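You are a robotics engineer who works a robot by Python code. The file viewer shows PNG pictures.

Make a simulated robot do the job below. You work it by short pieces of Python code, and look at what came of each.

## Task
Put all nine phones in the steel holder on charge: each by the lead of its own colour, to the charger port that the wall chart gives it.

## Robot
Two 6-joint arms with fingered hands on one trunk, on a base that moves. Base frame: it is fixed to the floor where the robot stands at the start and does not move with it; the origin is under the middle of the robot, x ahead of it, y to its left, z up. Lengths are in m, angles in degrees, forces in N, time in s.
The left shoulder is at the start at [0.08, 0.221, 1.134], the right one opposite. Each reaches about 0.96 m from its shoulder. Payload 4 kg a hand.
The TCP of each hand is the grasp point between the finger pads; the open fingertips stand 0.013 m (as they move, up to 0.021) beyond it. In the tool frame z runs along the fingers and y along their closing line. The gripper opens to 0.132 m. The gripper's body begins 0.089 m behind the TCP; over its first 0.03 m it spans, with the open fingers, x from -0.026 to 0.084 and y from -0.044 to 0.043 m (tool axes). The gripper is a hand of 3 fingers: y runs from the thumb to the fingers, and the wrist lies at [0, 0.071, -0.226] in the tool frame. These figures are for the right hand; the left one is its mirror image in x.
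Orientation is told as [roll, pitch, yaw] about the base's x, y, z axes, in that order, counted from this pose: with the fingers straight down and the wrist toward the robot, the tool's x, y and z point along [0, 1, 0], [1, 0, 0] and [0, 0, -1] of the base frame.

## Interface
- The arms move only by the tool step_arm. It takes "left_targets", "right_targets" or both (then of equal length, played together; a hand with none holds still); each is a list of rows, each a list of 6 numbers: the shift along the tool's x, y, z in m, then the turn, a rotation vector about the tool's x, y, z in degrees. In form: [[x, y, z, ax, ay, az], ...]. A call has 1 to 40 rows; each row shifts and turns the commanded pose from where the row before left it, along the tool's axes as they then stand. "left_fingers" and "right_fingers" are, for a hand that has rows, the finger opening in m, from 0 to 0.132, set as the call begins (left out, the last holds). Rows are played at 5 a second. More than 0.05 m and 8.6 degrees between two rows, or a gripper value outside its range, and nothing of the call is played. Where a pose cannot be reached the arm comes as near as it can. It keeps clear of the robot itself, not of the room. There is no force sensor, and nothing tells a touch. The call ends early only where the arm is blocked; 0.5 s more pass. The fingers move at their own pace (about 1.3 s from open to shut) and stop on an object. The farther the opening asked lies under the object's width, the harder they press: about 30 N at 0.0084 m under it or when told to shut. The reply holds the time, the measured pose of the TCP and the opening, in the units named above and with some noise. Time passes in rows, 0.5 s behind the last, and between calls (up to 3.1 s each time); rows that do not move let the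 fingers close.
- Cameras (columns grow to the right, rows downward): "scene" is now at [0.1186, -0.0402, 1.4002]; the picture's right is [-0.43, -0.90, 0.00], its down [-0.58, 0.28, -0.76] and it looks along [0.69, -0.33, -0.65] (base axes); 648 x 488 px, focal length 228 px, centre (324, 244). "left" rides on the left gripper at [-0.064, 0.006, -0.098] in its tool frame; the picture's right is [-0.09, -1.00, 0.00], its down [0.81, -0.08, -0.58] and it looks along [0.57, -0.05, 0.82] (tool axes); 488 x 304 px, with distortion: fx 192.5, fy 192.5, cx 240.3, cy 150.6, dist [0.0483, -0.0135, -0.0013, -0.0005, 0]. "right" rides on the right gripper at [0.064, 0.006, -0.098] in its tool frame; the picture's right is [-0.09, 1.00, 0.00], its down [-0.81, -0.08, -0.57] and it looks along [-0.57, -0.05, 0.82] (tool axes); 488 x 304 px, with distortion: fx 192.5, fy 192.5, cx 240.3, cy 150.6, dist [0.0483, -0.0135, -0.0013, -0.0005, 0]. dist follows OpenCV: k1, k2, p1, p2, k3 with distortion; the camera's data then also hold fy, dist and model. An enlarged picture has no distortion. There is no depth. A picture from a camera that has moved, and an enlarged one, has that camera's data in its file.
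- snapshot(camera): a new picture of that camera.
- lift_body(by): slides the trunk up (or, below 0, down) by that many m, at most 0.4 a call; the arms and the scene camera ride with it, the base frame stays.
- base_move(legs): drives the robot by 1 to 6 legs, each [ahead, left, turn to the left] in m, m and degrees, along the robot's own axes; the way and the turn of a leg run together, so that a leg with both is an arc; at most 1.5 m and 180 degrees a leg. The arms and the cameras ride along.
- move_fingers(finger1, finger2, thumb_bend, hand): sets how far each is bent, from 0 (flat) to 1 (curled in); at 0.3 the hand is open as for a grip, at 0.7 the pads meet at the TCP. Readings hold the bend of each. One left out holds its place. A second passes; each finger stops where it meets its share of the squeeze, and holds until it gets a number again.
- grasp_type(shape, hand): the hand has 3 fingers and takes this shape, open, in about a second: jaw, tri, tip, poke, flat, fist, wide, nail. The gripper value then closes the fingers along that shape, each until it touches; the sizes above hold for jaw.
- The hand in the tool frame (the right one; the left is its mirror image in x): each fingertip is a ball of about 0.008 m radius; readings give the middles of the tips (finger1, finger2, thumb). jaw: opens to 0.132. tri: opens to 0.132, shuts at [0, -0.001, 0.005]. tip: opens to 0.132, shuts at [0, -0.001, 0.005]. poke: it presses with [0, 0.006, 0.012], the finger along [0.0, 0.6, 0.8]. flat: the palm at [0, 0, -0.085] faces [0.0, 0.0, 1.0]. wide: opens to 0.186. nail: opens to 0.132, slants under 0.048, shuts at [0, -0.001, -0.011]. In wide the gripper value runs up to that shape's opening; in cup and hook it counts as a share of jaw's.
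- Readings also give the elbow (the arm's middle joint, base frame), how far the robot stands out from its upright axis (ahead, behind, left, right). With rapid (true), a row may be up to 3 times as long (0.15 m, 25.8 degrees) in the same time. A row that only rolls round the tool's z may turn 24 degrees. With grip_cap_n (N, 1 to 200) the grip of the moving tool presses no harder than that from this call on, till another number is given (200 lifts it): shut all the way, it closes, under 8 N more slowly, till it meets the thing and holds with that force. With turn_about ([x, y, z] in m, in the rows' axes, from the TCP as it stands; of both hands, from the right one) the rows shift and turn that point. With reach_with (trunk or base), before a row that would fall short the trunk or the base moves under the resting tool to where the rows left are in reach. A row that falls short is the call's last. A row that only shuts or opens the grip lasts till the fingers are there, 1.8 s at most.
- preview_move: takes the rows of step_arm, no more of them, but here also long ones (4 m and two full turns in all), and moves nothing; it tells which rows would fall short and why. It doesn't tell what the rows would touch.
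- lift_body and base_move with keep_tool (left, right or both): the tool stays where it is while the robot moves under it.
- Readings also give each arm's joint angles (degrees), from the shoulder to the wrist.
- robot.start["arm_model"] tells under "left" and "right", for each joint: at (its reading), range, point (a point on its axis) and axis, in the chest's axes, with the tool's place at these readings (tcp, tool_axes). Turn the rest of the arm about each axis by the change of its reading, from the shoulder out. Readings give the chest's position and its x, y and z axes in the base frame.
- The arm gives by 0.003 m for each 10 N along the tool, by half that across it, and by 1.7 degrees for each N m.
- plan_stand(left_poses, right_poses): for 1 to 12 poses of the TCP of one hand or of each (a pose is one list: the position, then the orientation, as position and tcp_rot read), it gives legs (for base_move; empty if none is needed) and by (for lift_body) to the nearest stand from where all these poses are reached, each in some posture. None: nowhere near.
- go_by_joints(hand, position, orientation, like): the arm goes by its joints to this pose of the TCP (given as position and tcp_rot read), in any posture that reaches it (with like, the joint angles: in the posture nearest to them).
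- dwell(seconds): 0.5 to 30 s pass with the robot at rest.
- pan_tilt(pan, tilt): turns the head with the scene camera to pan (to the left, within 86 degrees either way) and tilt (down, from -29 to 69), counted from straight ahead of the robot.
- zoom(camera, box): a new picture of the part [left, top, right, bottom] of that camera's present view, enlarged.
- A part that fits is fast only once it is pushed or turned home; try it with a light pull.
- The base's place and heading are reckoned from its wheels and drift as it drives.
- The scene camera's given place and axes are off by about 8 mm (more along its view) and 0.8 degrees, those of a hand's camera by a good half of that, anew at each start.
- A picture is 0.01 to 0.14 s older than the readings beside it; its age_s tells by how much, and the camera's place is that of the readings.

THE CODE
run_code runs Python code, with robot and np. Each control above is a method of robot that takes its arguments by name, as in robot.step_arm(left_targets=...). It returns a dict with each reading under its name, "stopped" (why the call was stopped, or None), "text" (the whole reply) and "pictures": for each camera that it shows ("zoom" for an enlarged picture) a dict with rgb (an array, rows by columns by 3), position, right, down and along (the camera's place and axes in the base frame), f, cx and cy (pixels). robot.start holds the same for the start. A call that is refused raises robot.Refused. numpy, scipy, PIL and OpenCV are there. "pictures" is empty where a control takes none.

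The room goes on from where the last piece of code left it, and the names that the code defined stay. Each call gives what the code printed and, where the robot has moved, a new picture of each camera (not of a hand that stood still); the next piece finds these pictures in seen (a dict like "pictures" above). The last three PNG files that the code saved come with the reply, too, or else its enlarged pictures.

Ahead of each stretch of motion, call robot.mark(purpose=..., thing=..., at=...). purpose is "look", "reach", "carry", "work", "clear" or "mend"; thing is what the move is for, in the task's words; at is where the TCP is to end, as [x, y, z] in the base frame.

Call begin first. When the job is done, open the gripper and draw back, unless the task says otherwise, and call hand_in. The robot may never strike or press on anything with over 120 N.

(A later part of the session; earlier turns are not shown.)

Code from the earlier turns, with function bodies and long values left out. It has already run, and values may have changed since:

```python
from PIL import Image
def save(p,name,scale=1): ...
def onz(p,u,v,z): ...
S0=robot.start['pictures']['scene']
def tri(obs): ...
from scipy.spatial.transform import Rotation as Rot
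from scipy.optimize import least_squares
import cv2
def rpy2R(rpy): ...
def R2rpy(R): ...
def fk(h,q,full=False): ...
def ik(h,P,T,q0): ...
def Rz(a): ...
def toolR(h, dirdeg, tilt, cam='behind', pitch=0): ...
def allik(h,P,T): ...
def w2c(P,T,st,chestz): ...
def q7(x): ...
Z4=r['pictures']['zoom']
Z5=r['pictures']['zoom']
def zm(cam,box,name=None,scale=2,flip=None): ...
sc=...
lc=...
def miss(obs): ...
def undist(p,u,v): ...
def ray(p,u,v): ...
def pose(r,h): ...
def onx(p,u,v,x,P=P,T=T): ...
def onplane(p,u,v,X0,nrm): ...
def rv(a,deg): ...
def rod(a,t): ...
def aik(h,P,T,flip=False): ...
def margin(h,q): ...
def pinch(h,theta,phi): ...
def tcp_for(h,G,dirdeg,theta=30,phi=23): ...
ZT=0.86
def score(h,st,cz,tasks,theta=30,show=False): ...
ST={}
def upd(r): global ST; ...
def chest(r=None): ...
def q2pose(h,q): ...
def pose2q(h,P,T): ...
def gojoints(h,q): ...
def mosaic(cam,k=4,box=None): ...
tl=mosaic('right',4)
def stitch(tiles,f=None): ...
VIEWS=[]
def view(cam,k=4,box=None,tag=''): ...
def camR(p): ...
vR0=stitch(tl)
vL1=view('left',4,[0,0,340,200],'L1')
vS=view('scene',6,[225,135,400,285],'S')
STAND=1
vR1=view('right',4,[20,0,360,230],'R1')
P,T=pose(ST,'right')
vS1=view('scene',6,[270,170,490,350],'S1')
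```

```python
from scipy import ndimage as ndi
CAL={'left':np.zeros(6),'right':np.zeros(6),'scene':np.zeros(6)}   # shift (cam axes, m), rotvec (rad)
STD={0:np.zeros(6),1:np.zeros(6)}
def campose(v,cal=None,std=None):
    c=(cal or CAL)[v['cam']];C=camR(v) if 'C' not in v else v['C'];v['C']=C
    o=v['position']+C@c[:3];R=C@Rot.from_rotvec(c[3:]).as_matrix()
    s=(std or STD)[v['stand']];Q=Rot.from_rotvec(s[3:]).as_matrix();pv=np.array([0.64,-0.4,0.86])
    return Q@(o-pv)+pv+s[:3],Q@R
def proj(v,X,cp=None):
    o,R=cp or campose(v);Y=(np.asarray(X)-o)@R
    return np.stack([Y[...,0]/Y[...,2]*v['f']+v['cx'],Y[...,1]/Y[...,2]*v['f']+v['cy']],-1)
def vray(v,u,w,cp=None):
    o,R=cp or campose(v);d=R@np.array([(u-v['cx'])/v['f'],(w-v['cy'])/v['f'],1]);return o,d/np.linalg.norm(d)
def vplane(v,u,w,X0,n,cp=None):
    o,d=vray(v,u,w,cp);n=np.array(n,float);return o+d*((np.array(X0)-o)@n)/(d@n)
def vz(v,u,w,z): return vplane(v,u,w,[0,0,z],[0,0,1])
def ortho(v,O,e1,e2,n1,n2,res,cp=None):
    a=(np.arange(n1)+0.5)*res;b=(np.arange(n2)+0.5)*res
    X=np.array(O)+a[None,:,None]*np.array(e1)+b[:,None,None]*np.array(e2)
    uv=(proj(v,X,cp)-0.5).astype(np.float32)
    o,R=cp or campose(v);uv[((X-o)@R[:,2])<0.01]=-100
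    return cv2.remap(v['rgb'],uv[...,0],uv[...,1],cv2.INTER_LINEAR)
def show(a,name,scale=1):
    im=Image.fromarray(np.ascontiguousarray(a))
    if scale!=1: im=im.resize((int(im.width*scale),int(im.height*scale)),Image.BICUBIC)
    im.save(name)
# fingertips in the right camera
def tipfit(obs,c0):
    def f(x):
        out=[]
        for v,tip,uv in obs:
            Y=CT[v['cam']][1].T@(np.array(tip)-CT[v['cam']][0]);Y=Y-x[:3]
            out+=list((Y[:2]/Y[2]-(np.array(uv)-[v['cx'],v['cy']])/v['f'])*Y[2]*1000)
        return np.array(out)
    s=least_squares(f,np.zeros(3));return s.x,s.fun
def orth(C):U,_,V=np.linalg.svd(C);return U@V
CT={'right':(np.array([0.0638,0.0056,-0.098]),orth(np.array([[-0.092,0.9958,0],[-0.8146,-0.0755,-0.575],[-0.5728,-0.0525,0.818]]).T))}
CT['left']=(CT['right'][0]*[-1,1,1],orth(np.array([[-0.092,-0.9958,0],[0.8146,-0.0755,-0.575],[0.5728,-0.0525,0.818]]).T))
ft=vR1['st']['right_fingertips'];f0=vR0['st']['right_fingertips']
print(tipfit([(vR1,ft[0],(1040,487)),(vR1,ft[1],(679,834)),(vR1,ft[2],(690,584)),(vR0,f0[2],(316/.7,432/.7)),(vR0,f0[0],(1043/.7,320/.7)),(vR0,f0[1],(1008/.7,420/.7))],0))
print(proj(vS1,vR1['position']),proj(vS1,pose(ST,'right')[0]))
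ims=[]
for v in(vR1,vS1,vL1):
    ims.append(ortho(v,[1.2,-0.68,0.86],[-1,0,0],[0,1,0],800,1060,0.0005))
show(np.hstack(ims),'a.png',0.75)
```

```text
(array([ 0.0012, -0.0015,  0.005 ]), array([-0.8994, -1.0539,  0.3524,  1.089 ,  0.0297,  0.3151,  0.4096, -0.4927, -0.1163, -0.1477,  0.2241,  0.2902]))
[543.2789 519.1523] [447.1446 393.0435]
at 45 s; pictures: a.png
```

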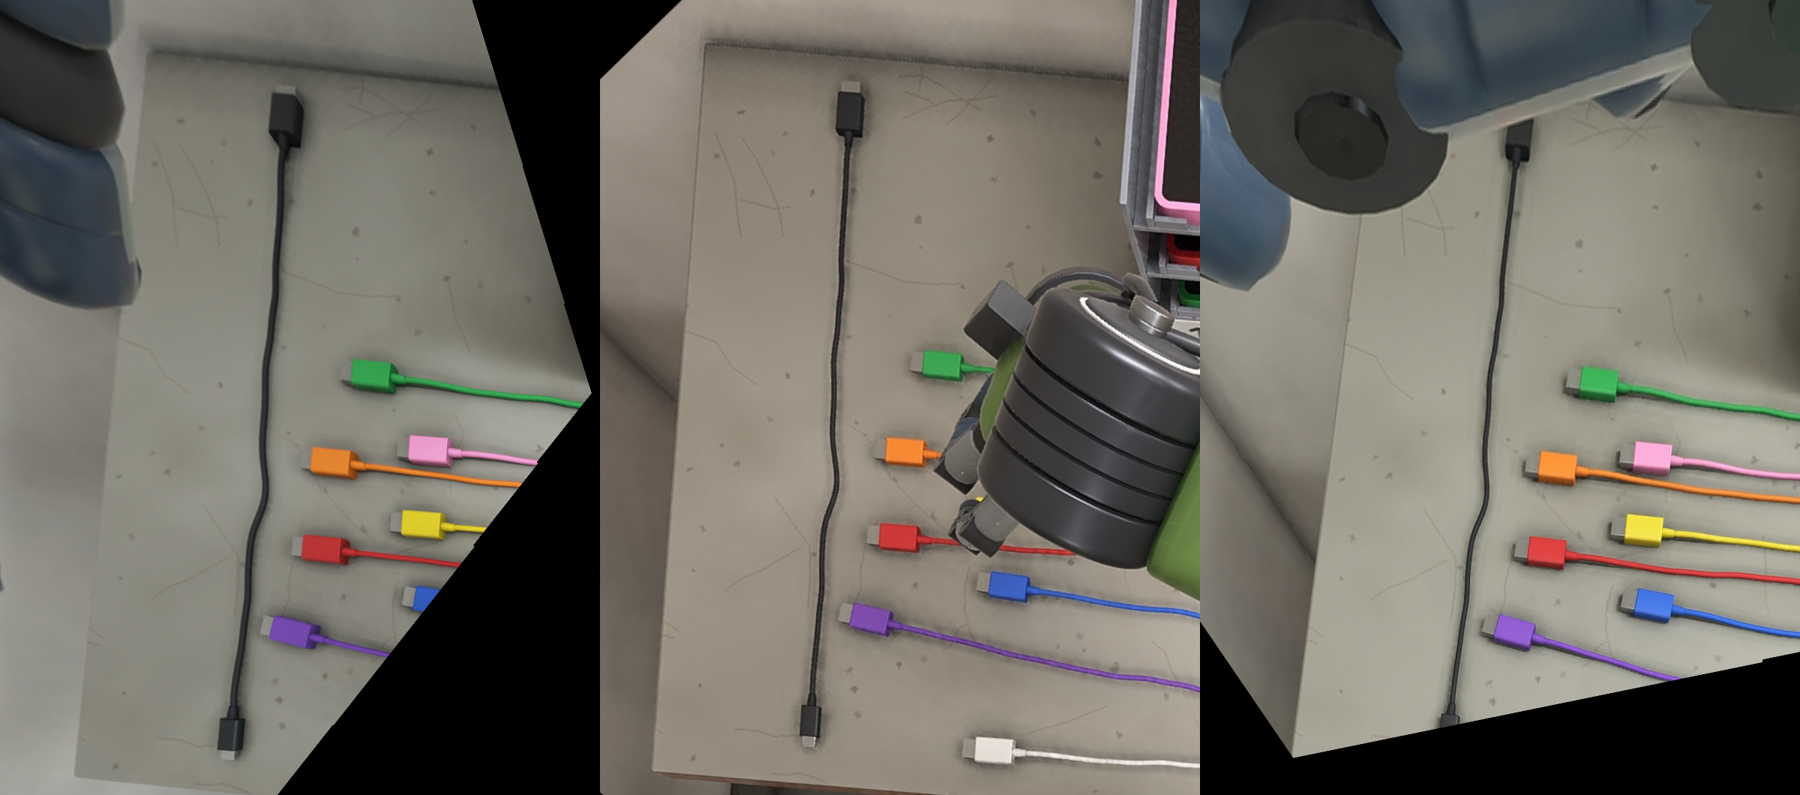

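```python
P,T=pose(ST,'right');im=vS1['rgb'].copy()
for nm,x in dict(tcp=(0,0,0),cam=(.064,.006,-.098),wr=(0,.071,-.226),tp=(0,-.058,-.045),tb=(0,-.04,-.095),f1p=(.012,.05,-.04),f2p=(-.012,.03,-.035),fl=(0,.025,-.172),palm=(0,0,-.1),mx=(-.064,0,-.1)).items():
    uv=proj(vS1,P+T@np.array(x)).astype(int);cv2.circle(im,tuple(map(int,uv)),3,(255,0,0),-1);cv2.putText(im,nm,tuple(map(int,uv+4)),0,0.4,(255,255,0),1)
show(im[230:660,330:760],'a.png',2.5)
for v,uv in((vS1,(532,302)),):
    o,d=vray(v,*uv);o=T.T@(o-P);d=T.T@d
    print([(o+d*t).round(3).tolist() for t in np.arange(0.55,0.8,0.03)])
o,d=ray(S0,428,83);P0,T0=pose(robot.start,'right');o=T0.T@(o-P0);d=T0.T@d
print([(o+d*t).round(3).tolist() for t in np.arange(0.12,0.32,0.02)])
```

```text
[[-0.063, 0.079, -0.251], [-0.061, 0.064, -0.225], [-0.059, 0.049, -0.199], [-0.056, 0.034, -0.173], [-0.054, 0.019, -0.147], [-0.052, 0.004, -0.121], [-0.05, -0.011, -0.095], [-0.048, -0.026, -0.069], [-0.046, -0.041, -0.043]]
[[0.119, -0.034, -0.128], [0.105, -0.02, -0.127], [0.09, -0.006, -0.125], [0.076, 0.008, -0.123], [0.062, 0.022, -0.122], [0.047, 0.035, -0.12], [0.033, 0.049, -0.119], [0.019, 0.063, -0.117], [0.004, 0.077, -0.115], [-0.01, 0.091, -0.114]]
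at 45 s; pictures: a.png
```

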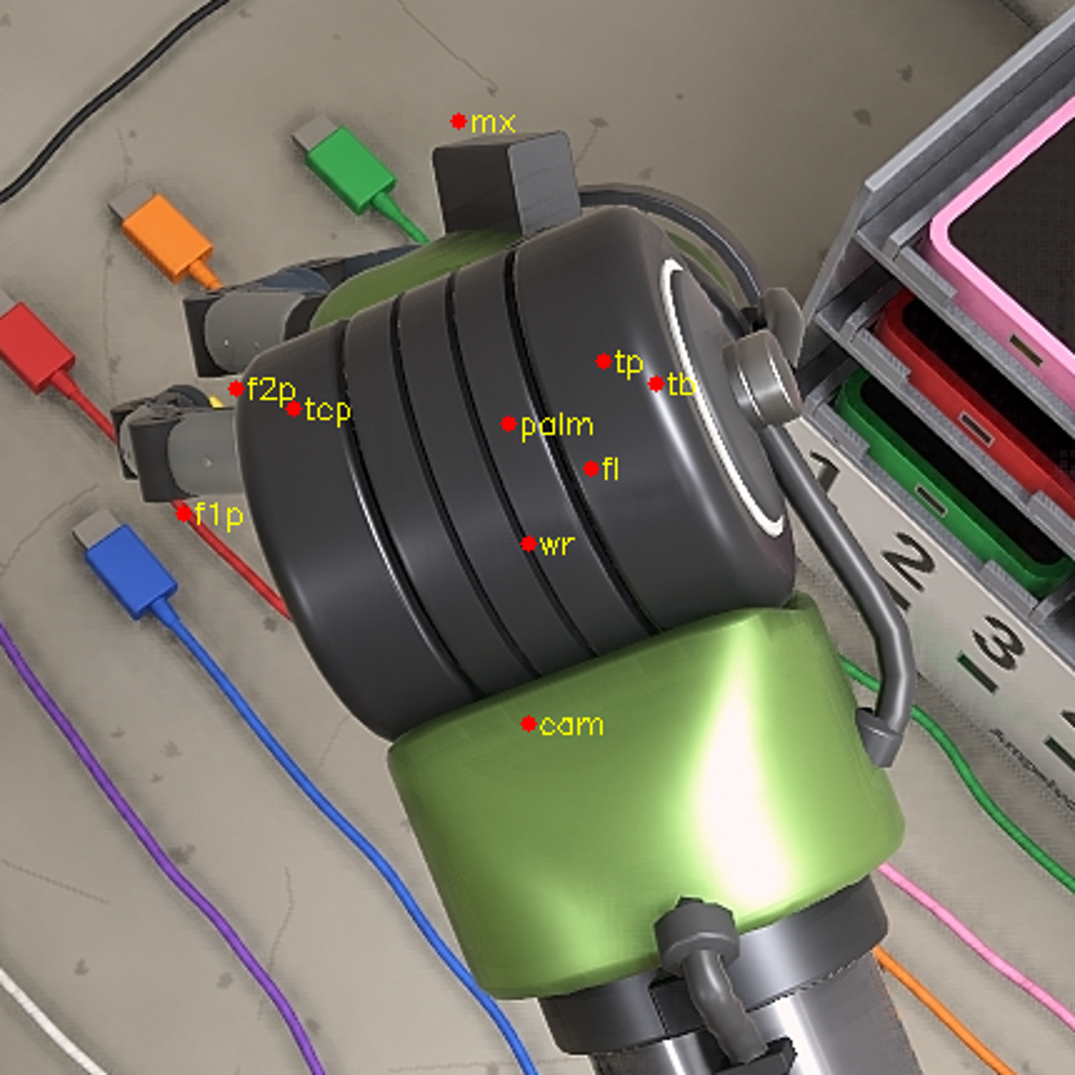

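```python
CAL['right'][:3]=[0.0012,-0.0015,0.005]
def tcp_cam(h,p=None):
    p=p or robot.snapshot(camera=h)['pictures'][h]
    T=camR(p)@CT[h][1].T;return np.array(p['position'])-T@CT[h][0],T
P,T=tcp_cam('right',vR1)
def vx(v,u,w,x):
    P,T=tcp_cam(v['cam'],v);X=vplane(v,u,w,P+T[:,0]*x,T[:,0]);return T.T@(X-P)
for nm,uv,x in(('f1tip',(1040,487),.012),('f1dip',(1172,532),.012),('f2tip',(679,834),-.012),('f2dip',(853,785),-.012),('f2pip',(1125,880),-.012),('ttip',(690,584),0),('tdip',(592,665),0),('tpip',(370,860),0)):
    print(nm,vx(vR1,*uv,x))
from scipy.spatial.transform import Slerp
from scipy.interpolate import PchipInterpolator,CubicSpline
def plan(h,wps,start=None,v=0.03,w=6.0,ease=True,nmin=2):
    P0,T0=start or tcp_cam(h)
    Ps=np.array([P0]+[np.array(a[0],float) for a in wps]);Ts=[T0]+[a[1] for a in wps]
    Rs=Rot.from_matrix(np.array(Ts));ang=np.degrees((Rs[1:]*Rs[:-1].inv()).magnitude())
    seg=np.maximum(np.maximum(np.linalg.norm(np.diff(Ps,axis=0),axis=1)/v,ang/w),0.3)
    s=np.r_[0,np.cumsum(seg)];fp=PchipInterpolator(s,Ps) if len(s)>2 else (lambda t:Ps[0]+np.outer(np.asarray(t)/s[-1],Ps[1]-Ps[0]));fr=Slerp(s,Rs)
    n=max(nmin,int(np.ceil(s[-1]+(2 if ease and s[-1]>1.5 else 0))))
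    while True:
        sp=np.ones(n)
        if ease and n>=3: sp=np.minimum(1,np.minimum(np.arange(n)+1,n-np.arange(n)-0.3)/3)
        t=np.clip(np.cumsum(sp)/sp.sum()*s[-1],0,s[-1]);PP=fp(t);TT=fr(t).as_matrix()
        rows=[];p,R=P0,T0
        for a,b in zip(PP,TT):
            rows.append(np.r_[R.T@(a-p),np.degrees(Rot.from_matrix(R.T@b).as_rotvec())]);p,R=a,b
        rows=np.array(rows)
        if np.linalg.norm(rows[:,:3],axis=1).max()<0.048 and np.linalg.norm(rows[:,3:],axis=1).max()<8.3: break
        n+=1
    qs=[pose2q(h,a,b) for a,b in zip(PP,TT)];mg=[margin(h,q) for q in qs]
    return rows,mg,qs
def go(h,wps,minmargin=1.5,quiet=False,**kw):
    ex={k:kw.pop(k) for k in list(kw) if k in('grip_cap_n',)}
    rows,mg,qs=plan(h,wps,**kw)
    if min(mg)<minmargin:
        print('margins',np.round(mg),qs[int(np.argmin(mg))]);raise RuntimeError('joint margin')
    for i in range(0,len(rows),40):
        upd(robot.step_arm(**{h+'_targets':rows[i:i+40].tolist()},**ex))
        if ST['stopped']: print('STOPPED',ST['stopped']);break
    P,T=tcp_cam(h);e=P-wps[-1][0];er=np.degrees(Rot.from_matrix(T@wps[-1][1].T).as_rotvec())
    if not quiet: print(h,len(rows),'rows; margin',round(min(mg)),'err mm',(e*1000).round(2),'deg',er.round(2),'chest z',ST['chest position'][2],'t',ST['t'])
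    return P,T
robot.mark(purpose='reach',thing='green lead, wide plug',at=[0.95,-0.43,0.87])
go('right',[tcp_for('right',[0.925,-0.385,ZT+0.10],8,22)])
vR2=view('right',4,[0,0,420,200],'R2');save(vR2,'a.png',0.9)
P,T=pose(ST,'right');print(T.T@(vR2['position']-P),(T.T@camR(vR2)).T.round(4).tolist(),ST['right_bend'])
```

```text
f1tip [0.012 0.025 0.003]
f1dip [ 0.012   0.0382 -0.0113]
f2tip [-0.012  -0.0233 -0.0321]
f2dip [-0.012  -0.0025 -0.0261]
f2pip [-0.012   0.0269 -0.0417]
ttip [ 0.     -0.0262  0.0043]
tdip [-0.     -0.0358 -0.0135]
tpip [ 0.     -0.0501 -0.0429]
right 8 rows; margin 33 err mm [-1.77  0.4  -0.23] deg [0.12 0.19 0.16] chest z 1.5611 t 47.0
[ 0.0636  0.005  -0.0983] [[-0.0911, 0.9958, -0.0], [-0.8169, -0.0747, -0.572], [-0.5696, -0.0521, 0.8203]] [0.6, 1.0, 0.6]
at 47 s; pictures: scene, right, a.png
```

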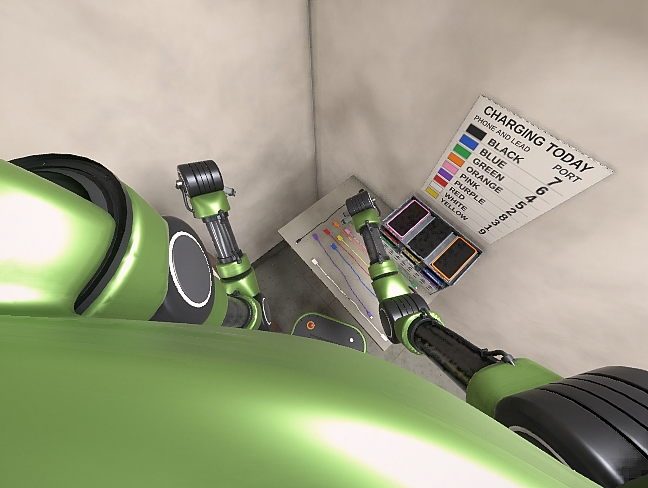

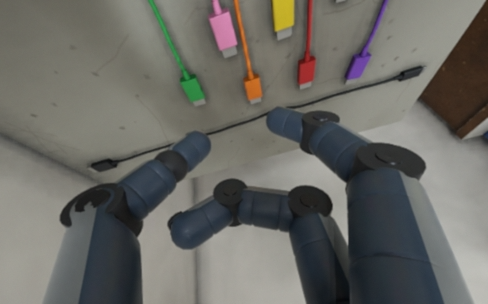

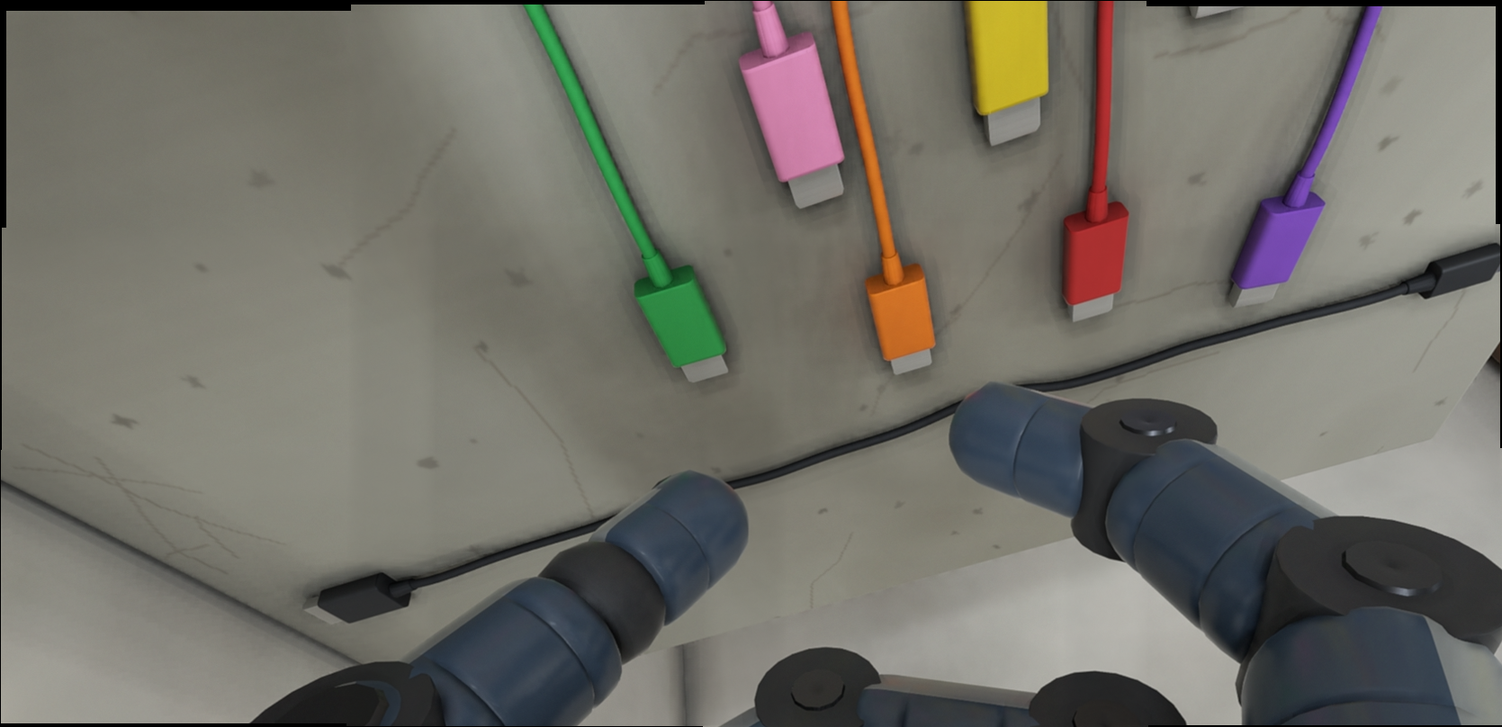

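```python
TO=np.array([1.2,-0.70]);TRES=0.0004;TN=(1850,1500)
def specks(v,z,dbg=False):
    im=ortho(v,[TO[0],TO[1],z],[-1,0,0],[0,1,0],*TN,TRES).astype(np.float32)
    g=im.mean(2);bg=cv2.medianBlur(g.astype(np.uint8),41).astype(np.float32);bg=cv2.GaussianBlur(bg,(0,0),4)
    d=cv2.GaussianBlur((bg-g)/np.maximum(bg,20),(0,0),2.0)
    s=cv2.GaussianBlur(im,(0,0),1.5);sat=(s.max(2)-s.min(2))/np.maximum(s.max(2),1)
    bad=(sat>0.3)|(np.abs(d)>0.36)|(bg<70)|(s[...,2]>s[...,0]*0.99)|(-d>0.06)
    dist=ndi.distance_transform_edt(~bad)
    mx=(d==ndi.maximum_filter(d,21))&(d>0.055)&(dist>20)
    out=[]
    for j,i in zip(*np.nonzero(mx)):
        if j<22 or i<22 or j>TN[1]-23 or i>TN[0]-23: continue
        p=d[j-20:j+21,i-20:i+21];lab,n=ndi.label(p>0.5*d[j,i]);m=lab==lab[20,20]
        if m[0].any() or m[-1].any() or m[:,0].any() or m[:,-1].any(): continue
        wt=m*(p-0.5*d[j,i]);c=np.array(ndi.center_of_mass(wt));yy,xx=np.nonzero(m)
        ev=np.linalg.eigvalsh(np.cov(xx,yy)+0.1*np.eye(2))
        if ev[1]/ev[0]>3.5: continue
        X=np.array([TO[0]-(i-20+c[1]+0.5)*TRES,TO[1]+(j-20+c[0]+0.5)*TRES,z])
        out.append((X,proj(v,X),d[j,i]))
        if dbg: cv2.circle(im,(int(i),int(j)),16,(255,0,0),2)
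    v['sp']=np.array([o[1] for o in out]).reshape(-1,2)
    return im.astype(np.uint8)
ims=[specks(v,0.86,True) for v in(vR1,vR2,vS1,vR0,vL1,vS)]
print([len(v['sp']) for v in VIEWS])
show(np.vstack([np.hstack(ims[:3]),np.hstack(ims[3:])]),'a.png',0.33)
```

```text
[36, 35, 48, 39, 51, 25]
at 47 s; pictures: a.png
```

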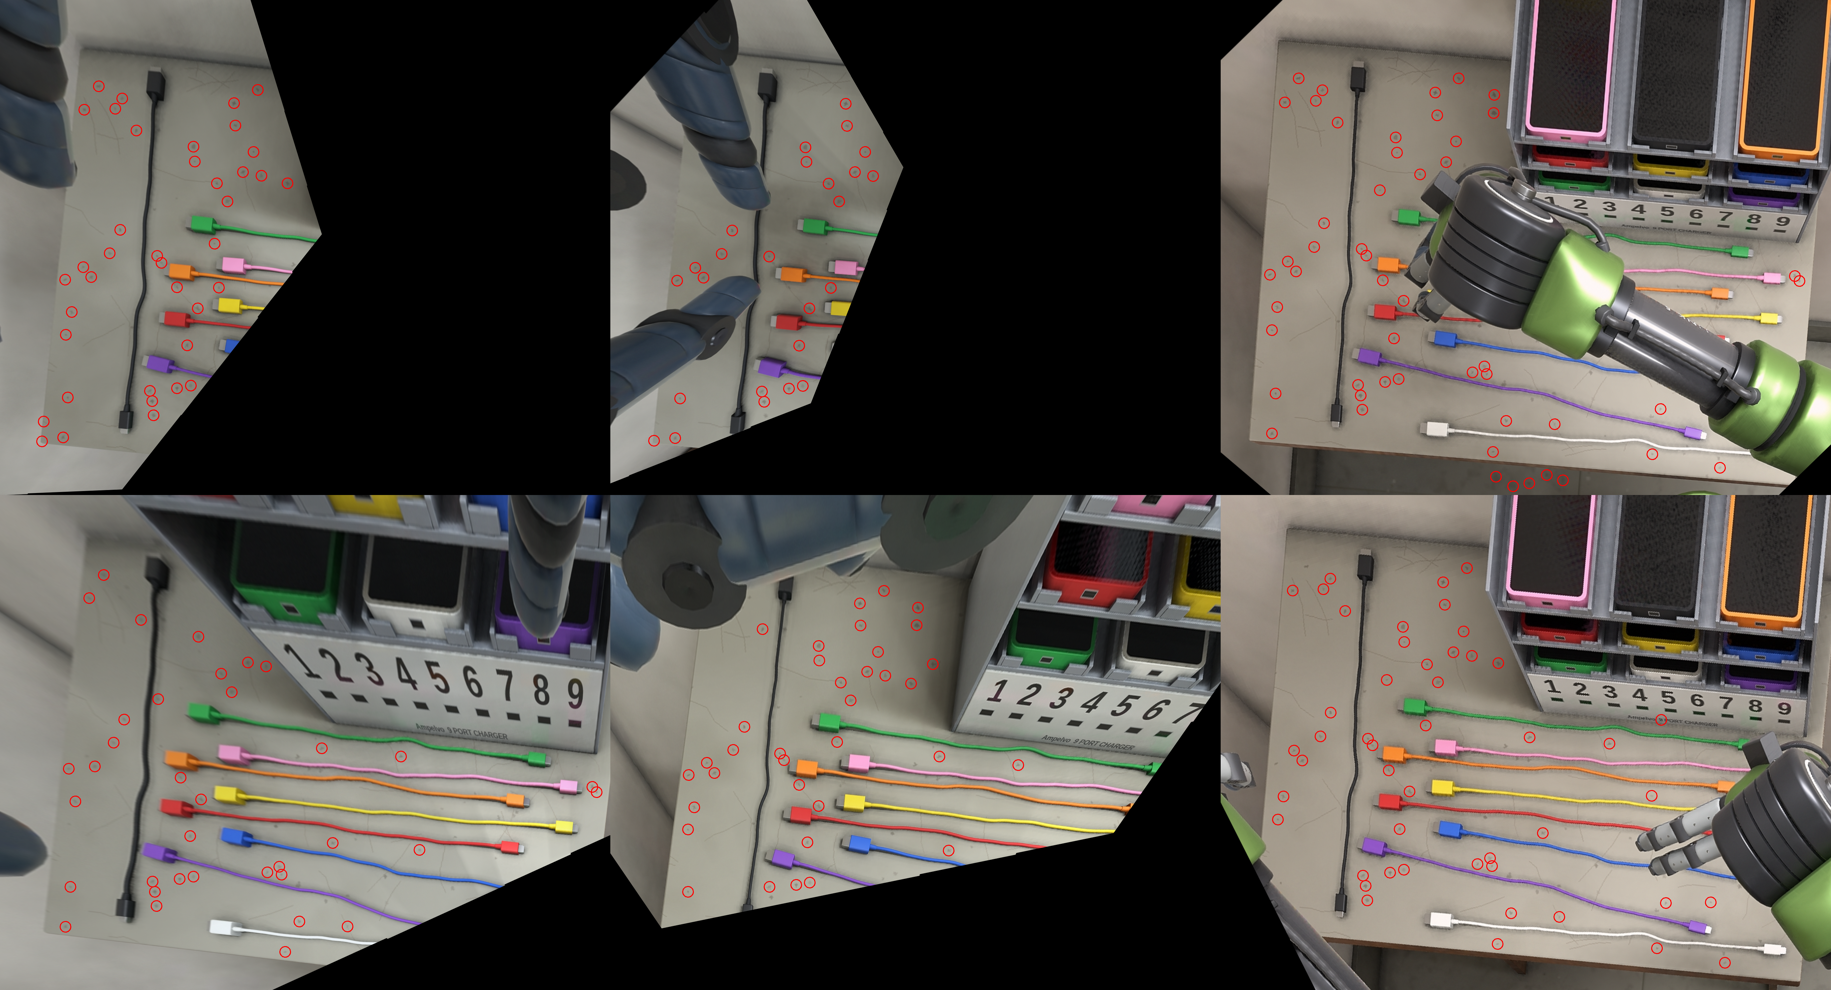

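```python
from scipy.spatial import cKDTree
from scipy.sparse import lil_matrix
def spw(v): return np.array([vz(v,u,w,ZT)[:2] for u,w in v['sp']]).reshape(-1,2)
def align(A,B,tol=0.003,rng=0.03):
    # affine-ish match of A onto B
    tb=cKDTree(B);best=(0,None)
    for a in A:
        for j in tb.query_ball_point(a,rng):
            d,_=tb.query(A+B[j]-a);n=(d<tol).sum()
            if n>best[0]:best=(n,B[j]-a)
    A2=A+best[1]
    for it in range(6):
        d,j=tb.query(A2);m=d<(tol if it<4 else 0.002)
        if m.sum()>=6:
            M=np.linalg.lstsq(np.c_[A[m],np.ones(m.sum())],B[j[m]],rcond=None)[0];A2=np.c_[A,np.ones(len(A))]@M
    d,j=tb.query(A2);return A2,d,j
LM=spw(vS)
for v in[vS,vS1,vL1,vR0,vR1,vR2]:
    A2,d,j=align(spw(v),LM);ids=[]
    for a,dd,jj in zip(A2,d,j):
        if dd<0.002: ids.append(jj)
        elif dd>0.005: LM=np.vstack([LM,a]);ids.append(len(LM)-1)
        else: ids.append(-1)
    v['spid']=np.array(ids);print(v['tag'],(d<0.002).sum(),len(d))
HP=dict(x=0.638,y=-0.408,yaw=np.radians(-6),pitch=0.034,hp=0.024)
PH={'green':(0.106,-0.004,0.080),'white':(0,-0.004,0.080),'purple':(-0.106,-0.004,0.080),'red':(0.106,-0.004,0.126),'yellow':(0,-0.004,0.126),'blue':(-0.106,-0.004,0.126),'pink':(0.106,-0.004,0.172),'black':(0,-0.004,0.172),'orange':(-0.106,-0.004,0.172)}
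PH={k:np.array(x,float) for k,x in PH.items()};PH0={k:x.copy() for k,x in PH.items()}
def H2W(x,hp=None,zt=None):
    hp=hp or HP;return np.array(x)@Rz(np.degrees(hp['yaw'])).T+[hp['x'],hp['y'],ZT if zt is None else zt]
def W2H(X): return (np.array(X)-[HP['x'],HP['y'],ZT])@Rz(np.degrees(HP['yaw']))
def portH(k,hp=None,ph=None):
    hp=hp or HP
    return np.array([(5-int(k[1]))*hp['pitch'],0,hp['hp']]) if k[1].isdigit() else (ph or PH)[k]
PORTS=['p%d'%i for i in range(1,10)]+list(PH)
Z5v=dict(Z5,cam='left',stand=0,tag='Z5',sp=np.zeros((0,2)),spid=np.zeros(0,int),id=len(VIEWS));VIEWS.append(Z5v)
Z4v=dict(Z4,cam='scene',stand=0,tag='Z4',sp=np.zeros((0,2)),spid=np.zeros(0,int),id=len(VIEWS));VIEWS.append(Z4v)
for v in VIEWS: v['po']={};v['dv']=np.zeros(6)
Z5v['po']={k:(488-u/3,308-w/2.961) for k,(u,w) in lc.items() if k in PORTS}
Z4v['po']={k:(u/2,w/2) for k,(u,w) in sc.items() if k in PORTS}
vR0['po']={k:(u/.7,w/.7) for k,(u,w) in dict(p9=(243,288),p8=(321,301),p7=(388,314),p6=(447,324),p5=(498,334),p4=(543,342),p3=(583,350),p2=(620,356),p1=(652,362),white=(509,405),green=(639,417),yellow=(521,473),red=(655,473),black=(536,549),pink=(673,535)).items()}
vL1['po']=dict(p1=(495,344),p2=(430,329),p3=(362,313),p4=(290,296),p5=(215,278),p6=(138,259),p7=(57,239),green=(407,402),white=(167,350),red=(371,469),yellow=(112,419),pink=(332,545),black=(51,497))
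vS1['po']=dict(p3=(722,499),p4=(757,532),p5=(793,566),p6=(830,600),p7=(868,636),p8=(908,672),p9=(948,710),pink=(741,370),black=(872,488),orange=(1013,616),red=(720,402),green=(702,430),white=(821,538),yellow=(844,514),blue=(978,638),purple=(946,657))
TIPS=[(vR1,ft[0],(1040,487)),(vR1,ft[1],(679,834)),(vR1,ft[2],(690,584)),(vR0,f0[2],(316/.7,432/.7)),(vR0,f0[0],(1043/.7,320/.7)),(vR0,f0[1],(1008/.7,420/.7))]
def campose(v,cal=None,std=None,dv=None):
    c=(cal or CAL)[v['cam']]+(v.get('dv',0) if dv is None else dv)
    if 'C' not in v: v['C']=camR(v)
    C=v['C'];o=v['position']+C@c[:3];R=C@Rot.from_rotvec(c[3:]).as_matrix()
    s=(std or STD)[v['stand']]
    if not s.any(): return o,R
    Q=Rot.from_rotvec(s[3:]).as_matrix();pv=np.array([0.64,-0.4,0.86])
    return Q@(o-pv)+pv+s[:3],Q@R
def bundle(sv=(0.0003,0.0012),verbose=True,tipsig=0.001):
    global ZT,LM
    vs=[v for v in VIEWS if len(v.get('po',{}))+(np.array(v.get('spid',[]))>=0).sum()>=3]
    cams=['left','right','scene'];hk=list(HP);pk=list(PH);sk=[k for k in STD if k!=STAND]
    x0=np.r_[np.concatenate([CAL[c] for c in cams]),np.concatenate([STD[k] for k in sk]),ZT,[HP[k] for k in hk],np.concatenate([PH[k] for k in pk]),LM.ravel(),np.concatenate([v['dv'] for v in vs])]
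    def un(x):
        i=18;cal={c:x[6*j:6*j+6] for j,c in enumerate(cams)};std={STAND:np.zeros(6)}
        for k in sk: std[k]=x[i:i+6];i+=6
        zt=x[i];i+=1;hp=dict(zip(hk,x[i:i+len(hk)]));i+=len(hk);ph={k:x[i+3*j:i+3*j+3] for j,k in enumerate(pk)};i+=27
        lm=x[i:i+LM.size].reshape(-1,2);i+=LM.size;return cal,std,zt,hp,ph,lm,x[i:].reshape(-1,6)
    nG=len(x0)-LM.size-6*len(vs)
    def f(x,rep=False):
        cal,std,zt,hp,ph,lm,dv=un(x);out=[];dep=[]
        for n,(v,d) in enumerate(zip(vs,dv)):
            o,R=campose(v,cal,std,d);m=v['spid']>=0;ks=list(v['po'])
            X=np.vstack([np.c_[lm[v['spid'][m]],np.full(m.sum(),zt)],H2W(np.array([portH(k,hp,ph) for k in ks]).reshape(-1,3),hp,zt)])
            uv=np.vstack([v['sp'][m],np.array([v['po'][k] for k in ks]).reshape(-1,2)])
            Y=(X-o)@R;e=(Y[:,:2]/Y[:,2:]-(uv-[v['cx'],v['cy']])/v['f'])*Y[:,2:]
            sg=np.hypot(0.0001,Y[:,2:]*0.5/v['f']);out.append((e/sg).ravel());out.append(d/np.repeat(sv,3)/(2 if v['cam']=='scene' else 1))
            if rep: print(v['tag'],m.sum(),len(ks),'med mm',(np.median(np.linalg.norm(e,axis=1))*1000).round(2),'dv',(d[:3]*1000).round(2),np.degrees(d[3:]).round(2))
            dep+=[(n,j) for j in list(np.repeat(v['spid'][m],2))+[-1]*(2*len(ks)+6)]
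        for c in cams: out.append(cal[c]/np.repeat([0.005,0.01] if c!='scene' else [0.01,0.015],3))
        for k in sk: out.append(std[k]/[0.03,0.03,0.0005,0.001,0.001,0.05])
        mw=np.mean([ph[k][1] for k in pk])
        for k in pk: out.append((ph[k]-PH0[k])/0.01);out.append([(ph[k][1]-mw)/0.001])
        for v,tip,uv in TIPS:
            c=cal[v['cam']];Y=Rot.from_rotvec(c[3:]).as_matrix().T@(CT[v['cam']][1].T@(np.array(tip)-CT[v['cam']][0])-c[:3])
            out.append((Y[:2]/Y[2]-(np.array(uv)-[v['cx'],v['cy']])/v['f'])*Y[2]/tipsig)
        out=np.concatenate(out);f.dep=dep;f.n=len(out)
        return np.r_[out,(lm-LM).ravel()/0.1]
    r0=f(x0);S=lil_matrix((len(r0),len(x0)),dtype=int);S[:f.n,:nG]=1
    for i,(n,j) in enumerate(f.dep):
        S[i,nG+LM.size+6*n:nG+LM.size+6*n+6]=1
        if j>=0:S[i,nG+2*j:nG+2*j+2]=1
    for j in range(LM.size):S[f.n+j,nG+j]=1
    from scipy.optimize._numdiff import approx_derivative,group_columns
    S=S.tocsr();gr=group_columns(S);x=x0.copy()
    for it in range(8):
        r=f(x);J=approx_derivative(f,x,sparsity=(S,gr),abs_step=1e-7,method='2-point').toarray()
        wt=1/np.sqrt(1+(r/(2 if it>1 else 20))**2);Jw=J*wt[:,None];Hh=Jw.T@Jw;x=x-np.linalg.solve(Hh,Jw.T@(r*wt))
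    sd=np.sqrt(np.diag(np.linalg.inv(Hh)))
    if verbose:f(x,True)
    cal,std,zt,hp,ph,lm,dv=un(x);CAL.update(cal);STD.update(std);ZT=zt;HP.update(hp);PH.update(ph);LM=lm.copy()
    for v,d in zip(vs,dv):v['dv']=d.copy()
    sdv=un(sd)
    for c in cams:print(c,(CAL[c][:3]*1000).round(2),np.degrees(CAL[c][3:]).round(2),'sd',(sdv[0][c][:3]*1000).round(2),np.degrees(sdv[0][c][3:]).round(2))
    print('ZT',round(ZT,5),round(sdv[2]*1000,2),{k:round(float(a),5) for k,a in HP.items()},{k:a.round(4) for k,a in STD.items()})
    if verbose:print({k:(a*1000).round(1).tolist() for k,a in PH.items()})
bundle()
def faceim(v,w=0,res=0.00025): 
    Rh=Rz(np.degrees(HP['yaw']));return ortho(v,H2W([0.17,w,0.19]),-Rh[:,0],[0,0,-1],int(0.34/res),int(0.19/res),res)
show(np.vstack([np.hstack([faceim(vL1),faceim(vR0)]),np.hstack([faceim(vS),faceim(Z5v)])]),'a.png',0.65)
```

```text
S 48 48
S1 38 51
L1 2 35
R0 19 36
R1 36 39
R2 25 25
R0 34 15 med mm 0.05 dv [ 0.03  0.05 -0.05] [ 0.01  0.02 -0.  ]
L1 28 13 med mm 0.04 dv [ 0.04  0.08 -0.06] [-0.03  0.02 -0.02]
S 48 0 med mm 0.04 dv [-0.05 -0.05 -0.02] [-0.04 -0.03  0.06]
R1 39 0 med mm 0.04 dv [-0.27 -0.02 -0.03] [ 0.03 -0.01 -0.05]
S1 51 16 med mm 0.05 dv [ 0.02 -0.09 -0.29] [-0.02 -0.03  0.  ]
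R2 25 0 med mm 0.04 dv [0.22 0.03 0.11] [-0.05 -0.01  0.06]
Z5 0 18 med mm 0.16 dv [-0.04 -0.07  0.07] [ 0.03 -0.02  0.02]
Z4 0 18 med mm 0.25 dv [0.02 0.15 0.33] [ 0.05  0.08 -0.04]
left [-1.36  2.98  5.65] [-0.25  0.53  0.01] sd [1.17 0.94 0.94] [0.11 0.15 0.11]
right [ 1.92 -1.17  5.09] [ 0.09 -0.29  0.09] sd [0.5  0.46 0.71] [0.07 0.13 0.08]
scene [-1.6   1.39  2.73] [-0.82  0.52  1.4 ] sd [1.61 1.44 1.76] [0.11 0.13 0.15]
ZT 0.86123 0.72 {'x': 0.6415, 'y': -0.40162, 'yaw': -0.10443, 'pitch': 0.03298, 'hp': 0.02766} {0: array([ 0.0077,  0.    ,  0.    , -0.    , -0.0001,  0.0138]), 1: array([0., 0., 0., 0., 0., 0.])}
{'green': [104.2, -3.1, 78.7], 'white': [0.3, -3.3, 78.7], 'purple': [-103.7, -2.8, 78.5], 'red': [103.9, -3.0, 124.5], 'yellow': [0.2, -3.1, 124.8], 'blue': [-103.9, -2.7, 124.4], 'pink': [104.0, -3.2, 170.3], 'black': [0.3, -2.9, 170.7], 'orange': [-103.6, -2.5, 170.7]}
at 47 s; pictures: a.png
```

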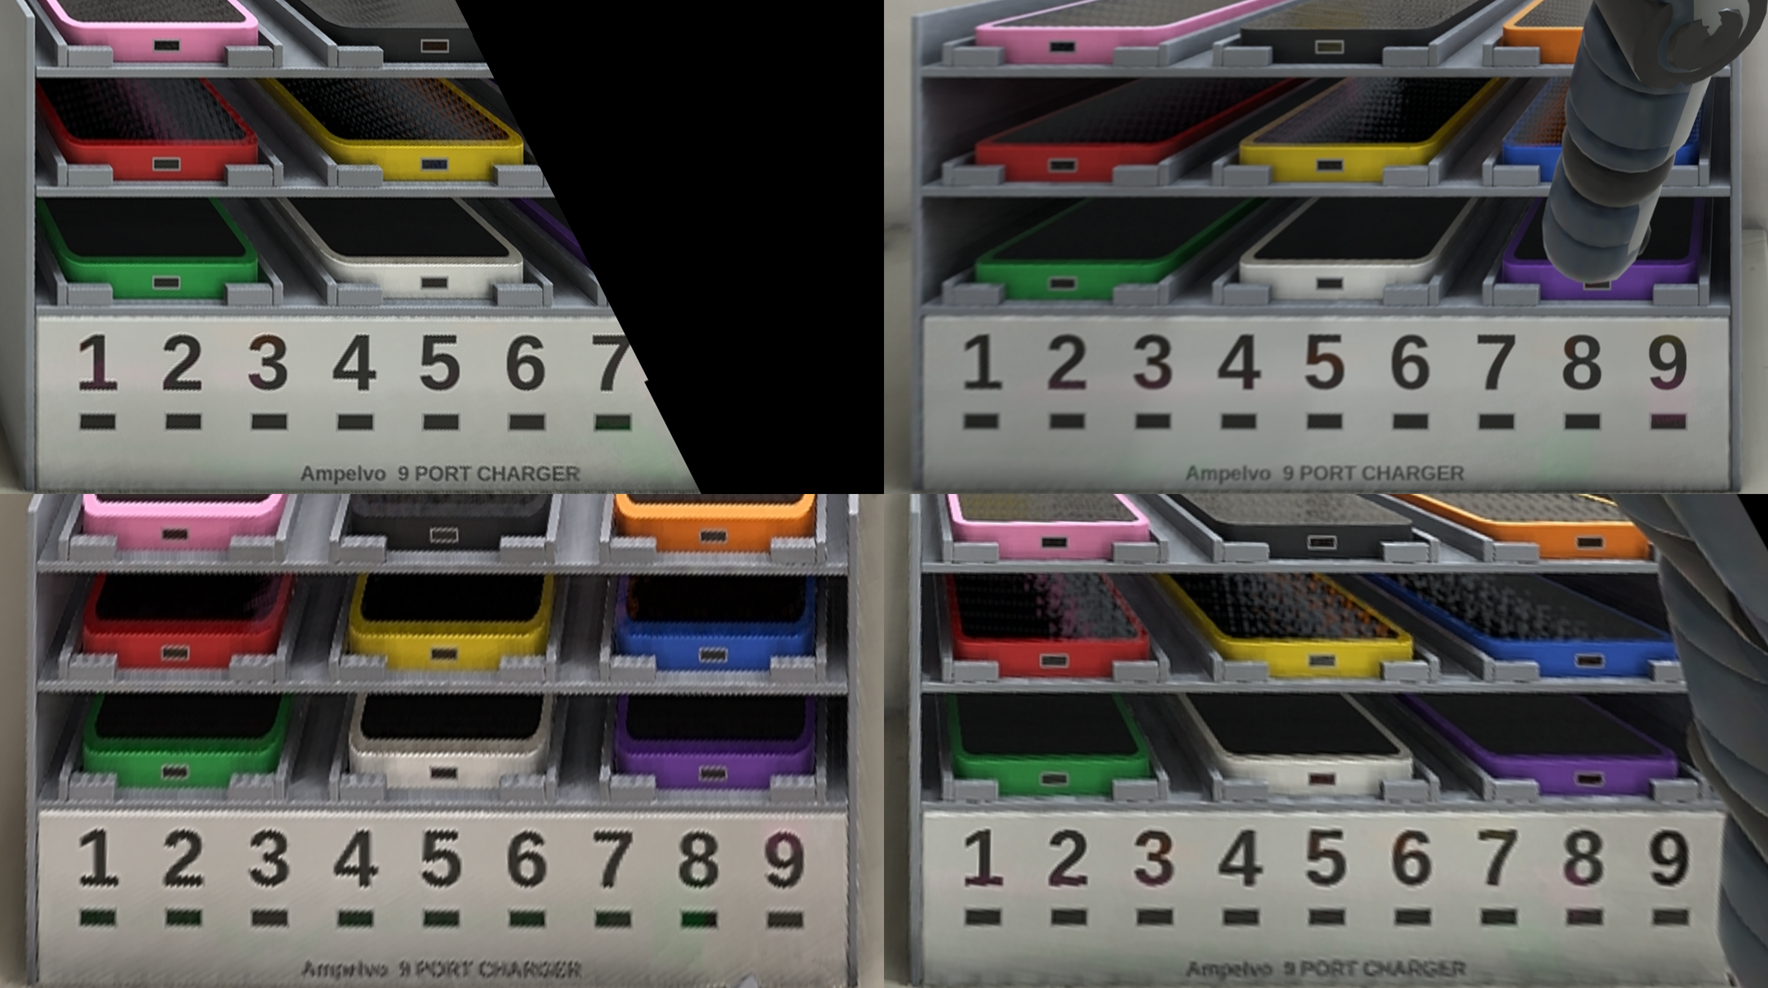

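```python
def addspecks(v,tol=0.0015):
    global LM
    specks(v,ZT);A=spw(v);ids=[]
    if len(A) and len(LM):
        d,j=cKDTree(LM).query(A)
    else: d=np.full(len(A),1.);j=d
    for a,dd,jj in zip(A,d,j):
        if dd<tol: ids.append(jj)
        elif dd>0.005: LM=np.vstack([LM,a]);ids.append(len(LM)-1)
        else: ids.append(-1)
    v['spid']=np.array(ids,int)
def findports(v,keys=None,rng=0.002,thr=0.6,dbg=None):
    Rh=Rz(np.degrees(HP['yaw']));res=0.0001;v['po']={};pats=[]
    for k in keys or PORTS:
        c=portH(k);a,b=((0.0069,0.00315) if k[1].isdigit() else (0.0048,0.0022))
        n1,n2=int(2*(a+0.0018+rng)/res),int(2*(b+0.0015+rng)/res);O=H2W(c+[n1*res/2,0,n2*res/2])
        im=ortho(v,O,-Rh[:,0],[0,0,-1],n1,n2,res);g=im.astype(np.float32).min(2) if not k[1].isdigit() else im.astype(np.float32).mean(2)
        if (im.sum(2)==0).mean()>0.01: continue
        m1,m2=int(2*(a+0.0018)/res),int(2*(b+0.0015)/res)
        X,Y=np.meshgrid(np.abs(np.arange(m1)+0.5-m1/2)*res,np.abs(np.arange(m2)+0.5-m2/2)*res);D=np.maximum(X-a,Y-b)
        if k[1].isdigit(): t=(D>0).astype(np.float32)
        else:
            out={'white':1.0,'pink':0.9,'black':0.15}.get(k,0.15);t=np.where(D<0,0.15,np.where(D<0.0007,0.8,out)).astype(np.float32)
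        t=cv2.GaussianBlur(t,(0,0),2);cc=cv2.matchTemplate(g,t,cv2.TM_CCOEFF_NORMED);j,i=np.unravel_index(cc.argmax(),cc.shape)
        if cc.max()<(thr+0.3 if k[1].isdigit() else thr) or min(i,j)<1 or i>cc.shape[1]-2 or j>cc.shape[0]-2: 
            if dbg: print('  skip',k,round(float(cc.max()),2))
            continue
        di=0.5*(cc[j,i-1]-cc[j,i+1])/(cc[j,i-1]-2*cc[j,i]+cc[j,i+1]);dj=0.5*(cc[j-1,i]-cc[j+1,i])/(cc[j-1,i]-2*cc[j,i]+cc[j+1,i])
        ci,cj=i+di+m1/2,j+dj+m2/2;Xw=O-Rh[:,0]*ci*res-np.array([0,0,cj*res]);v['po'][k]=tuple(proj(v,Xw))
        if dbg: print(' ',k,round(float(cc.max()),2),((W2H(Xw)-c)*1000).round(2))
LM=np.zeros((0,2))
for v in[vS,vS1,vL1,vR0,vR1,vR2]: addspecks(v)
for v in[vS,vS1,vL1,vR0,Z5v,Z4v]: findports(v);print(v['tag'],list(v['po']))
bundle()
pl=[]
for v in(vR2,vL1):
    pl.append(ortho(v,[0.995,-0.45,ZT+0.008],[-1,0,0],[0,1,0],900,1100,0.0001))
show(np.hstack(pl),'a.png',0.9)
Rh=Rz(np.degrees(HP['yaw']))
show(np.vstack([ortho(vR0,H2W(portH('p8')+[0.02,0,0.008]),-Rh[:,0],[0,0,-1],800,320,0.00005),ortho(vL1,H2W(portH('red')+[0.02,0,0.008]),-Rh[:,0],[0,0,-1],800,320,0.00005)]),'b.png')
```

```text
S ['p1', 'p2', 'p3', 'p4', 'p5', 'p6', 'p7', 'p8', 'p9', 'green', 'white', 'purple', 'red', 'yellow', 'blue', 'pink', 'black', 'orange']
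S1 ['p3', 'p4', 'p5', 'p6', 'p7', 'green', 'white', 'purple', 'red', 'yellow', 'blue', 'pink', 'black', 'orange']
L1 ['p1', 'p2', 'p3', 'p4', 'p5', 'p6', 'p7', 'green', 'white', 'red', 'yellow', 'pink', 'black']
R0 ['p1', 'p2', 'p3', 'p4', 'p5', 'p6', 'p7', 'p8', 'p9', 'green', 'white', 'red', 'yellow', 'pink', 'black']
Z5 ['p1', 'p2', 'p3', 'p4', 'p5', 'p6', 'p7', 'p8', 'p9', 'green', 'white', 'purple', 'red', 'yellow', 'blue', 'pink', 'black', 'orange']
Z4 ['p1', 'p2', 'p3', 'p4', 'p5', 'p6', 'p7', 'p8', 'p9', 'green', 'white', 'purple', 'red', 'yellow', 'blue', 'pink', 'black', 'orange']
R0 36 15 med mm 0.03 dv [-0.    0.01 -0.03] [0.   0.02 0.01]
L1 35 13 med mm 0.04 dv [0.03 0.03 0.04] [-0.02  0.02 -0.03]
S 49 18 med mm 0.04 dv [-0.04  0.05  0.08] [-0.02 -0.02  0.04]
R1 39 0 med mm 0.04 dv [-0.3   0.04 -0.08] [ 0.04 -0.01 -0.06]
S1 48 14 med mm 0.04 dv [-0.01  0.07 -0.04] [-0.03 -0.01  0.01]
R2 24 0 med mm 0.03 dv [0.25 0.01 0.14] [-0.06 -0.02  0.05]
Z5 0 18 med mm 0.05 dv [-0.03 -0.02 -0.02] [ 0.01 -0.01  0.03]
Z4 0 18 med mm 0.04 dv [ 0.04 -0.12 -0.03] [ 0.03  0.04 -0.03]
left [-0.55  3.35  5.38] [-0.21  0.51 -0.03] sd [1.08 0.88 0.9 ] [0.09 0.14 0.11]
right [ 1.79 -1.1   5.07] [ 0.12 -0.25  0.08] sd [0.49 0.45 0.7 ] [0.07 0.12 0.08]
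scene [-1.73 -0.21  1.92] [-0.9   0.52  1.33] sd [1.42 1.16 1.7 ] [0.1  0.12 0.15]
ZT 0.86112 0.71 {'x': 0.6414, 'y': -0.40129, 'yaw': -0.10526, 'pitch': 0.03304, 'hp': 0.02803} {0: array([ 0.0071,  0.0002,  0.0001,  0.0001, -0.0002,  0.0132]), 1: array([0., 0., 0., 0., 0., 0.])}
{'green': [104.1, -3.4, 78.9], 'white': [0.1, -3.4, 78.8], 'purple': [-104.1, -3.5, 79.0], 'red': [104.2, -3.5, 124.9], 'yellow': [0.0, -3.5, 124.9], 'blue': [-104.1, -3.5, 124.9], 'pink': [104.2, -3.4, 170.9], 'black': [0.1, -3.5, 171.0], 'orange': [-104.1, -3.4, 170.9]}
at 47 s; pictures: a.png, b.png
```

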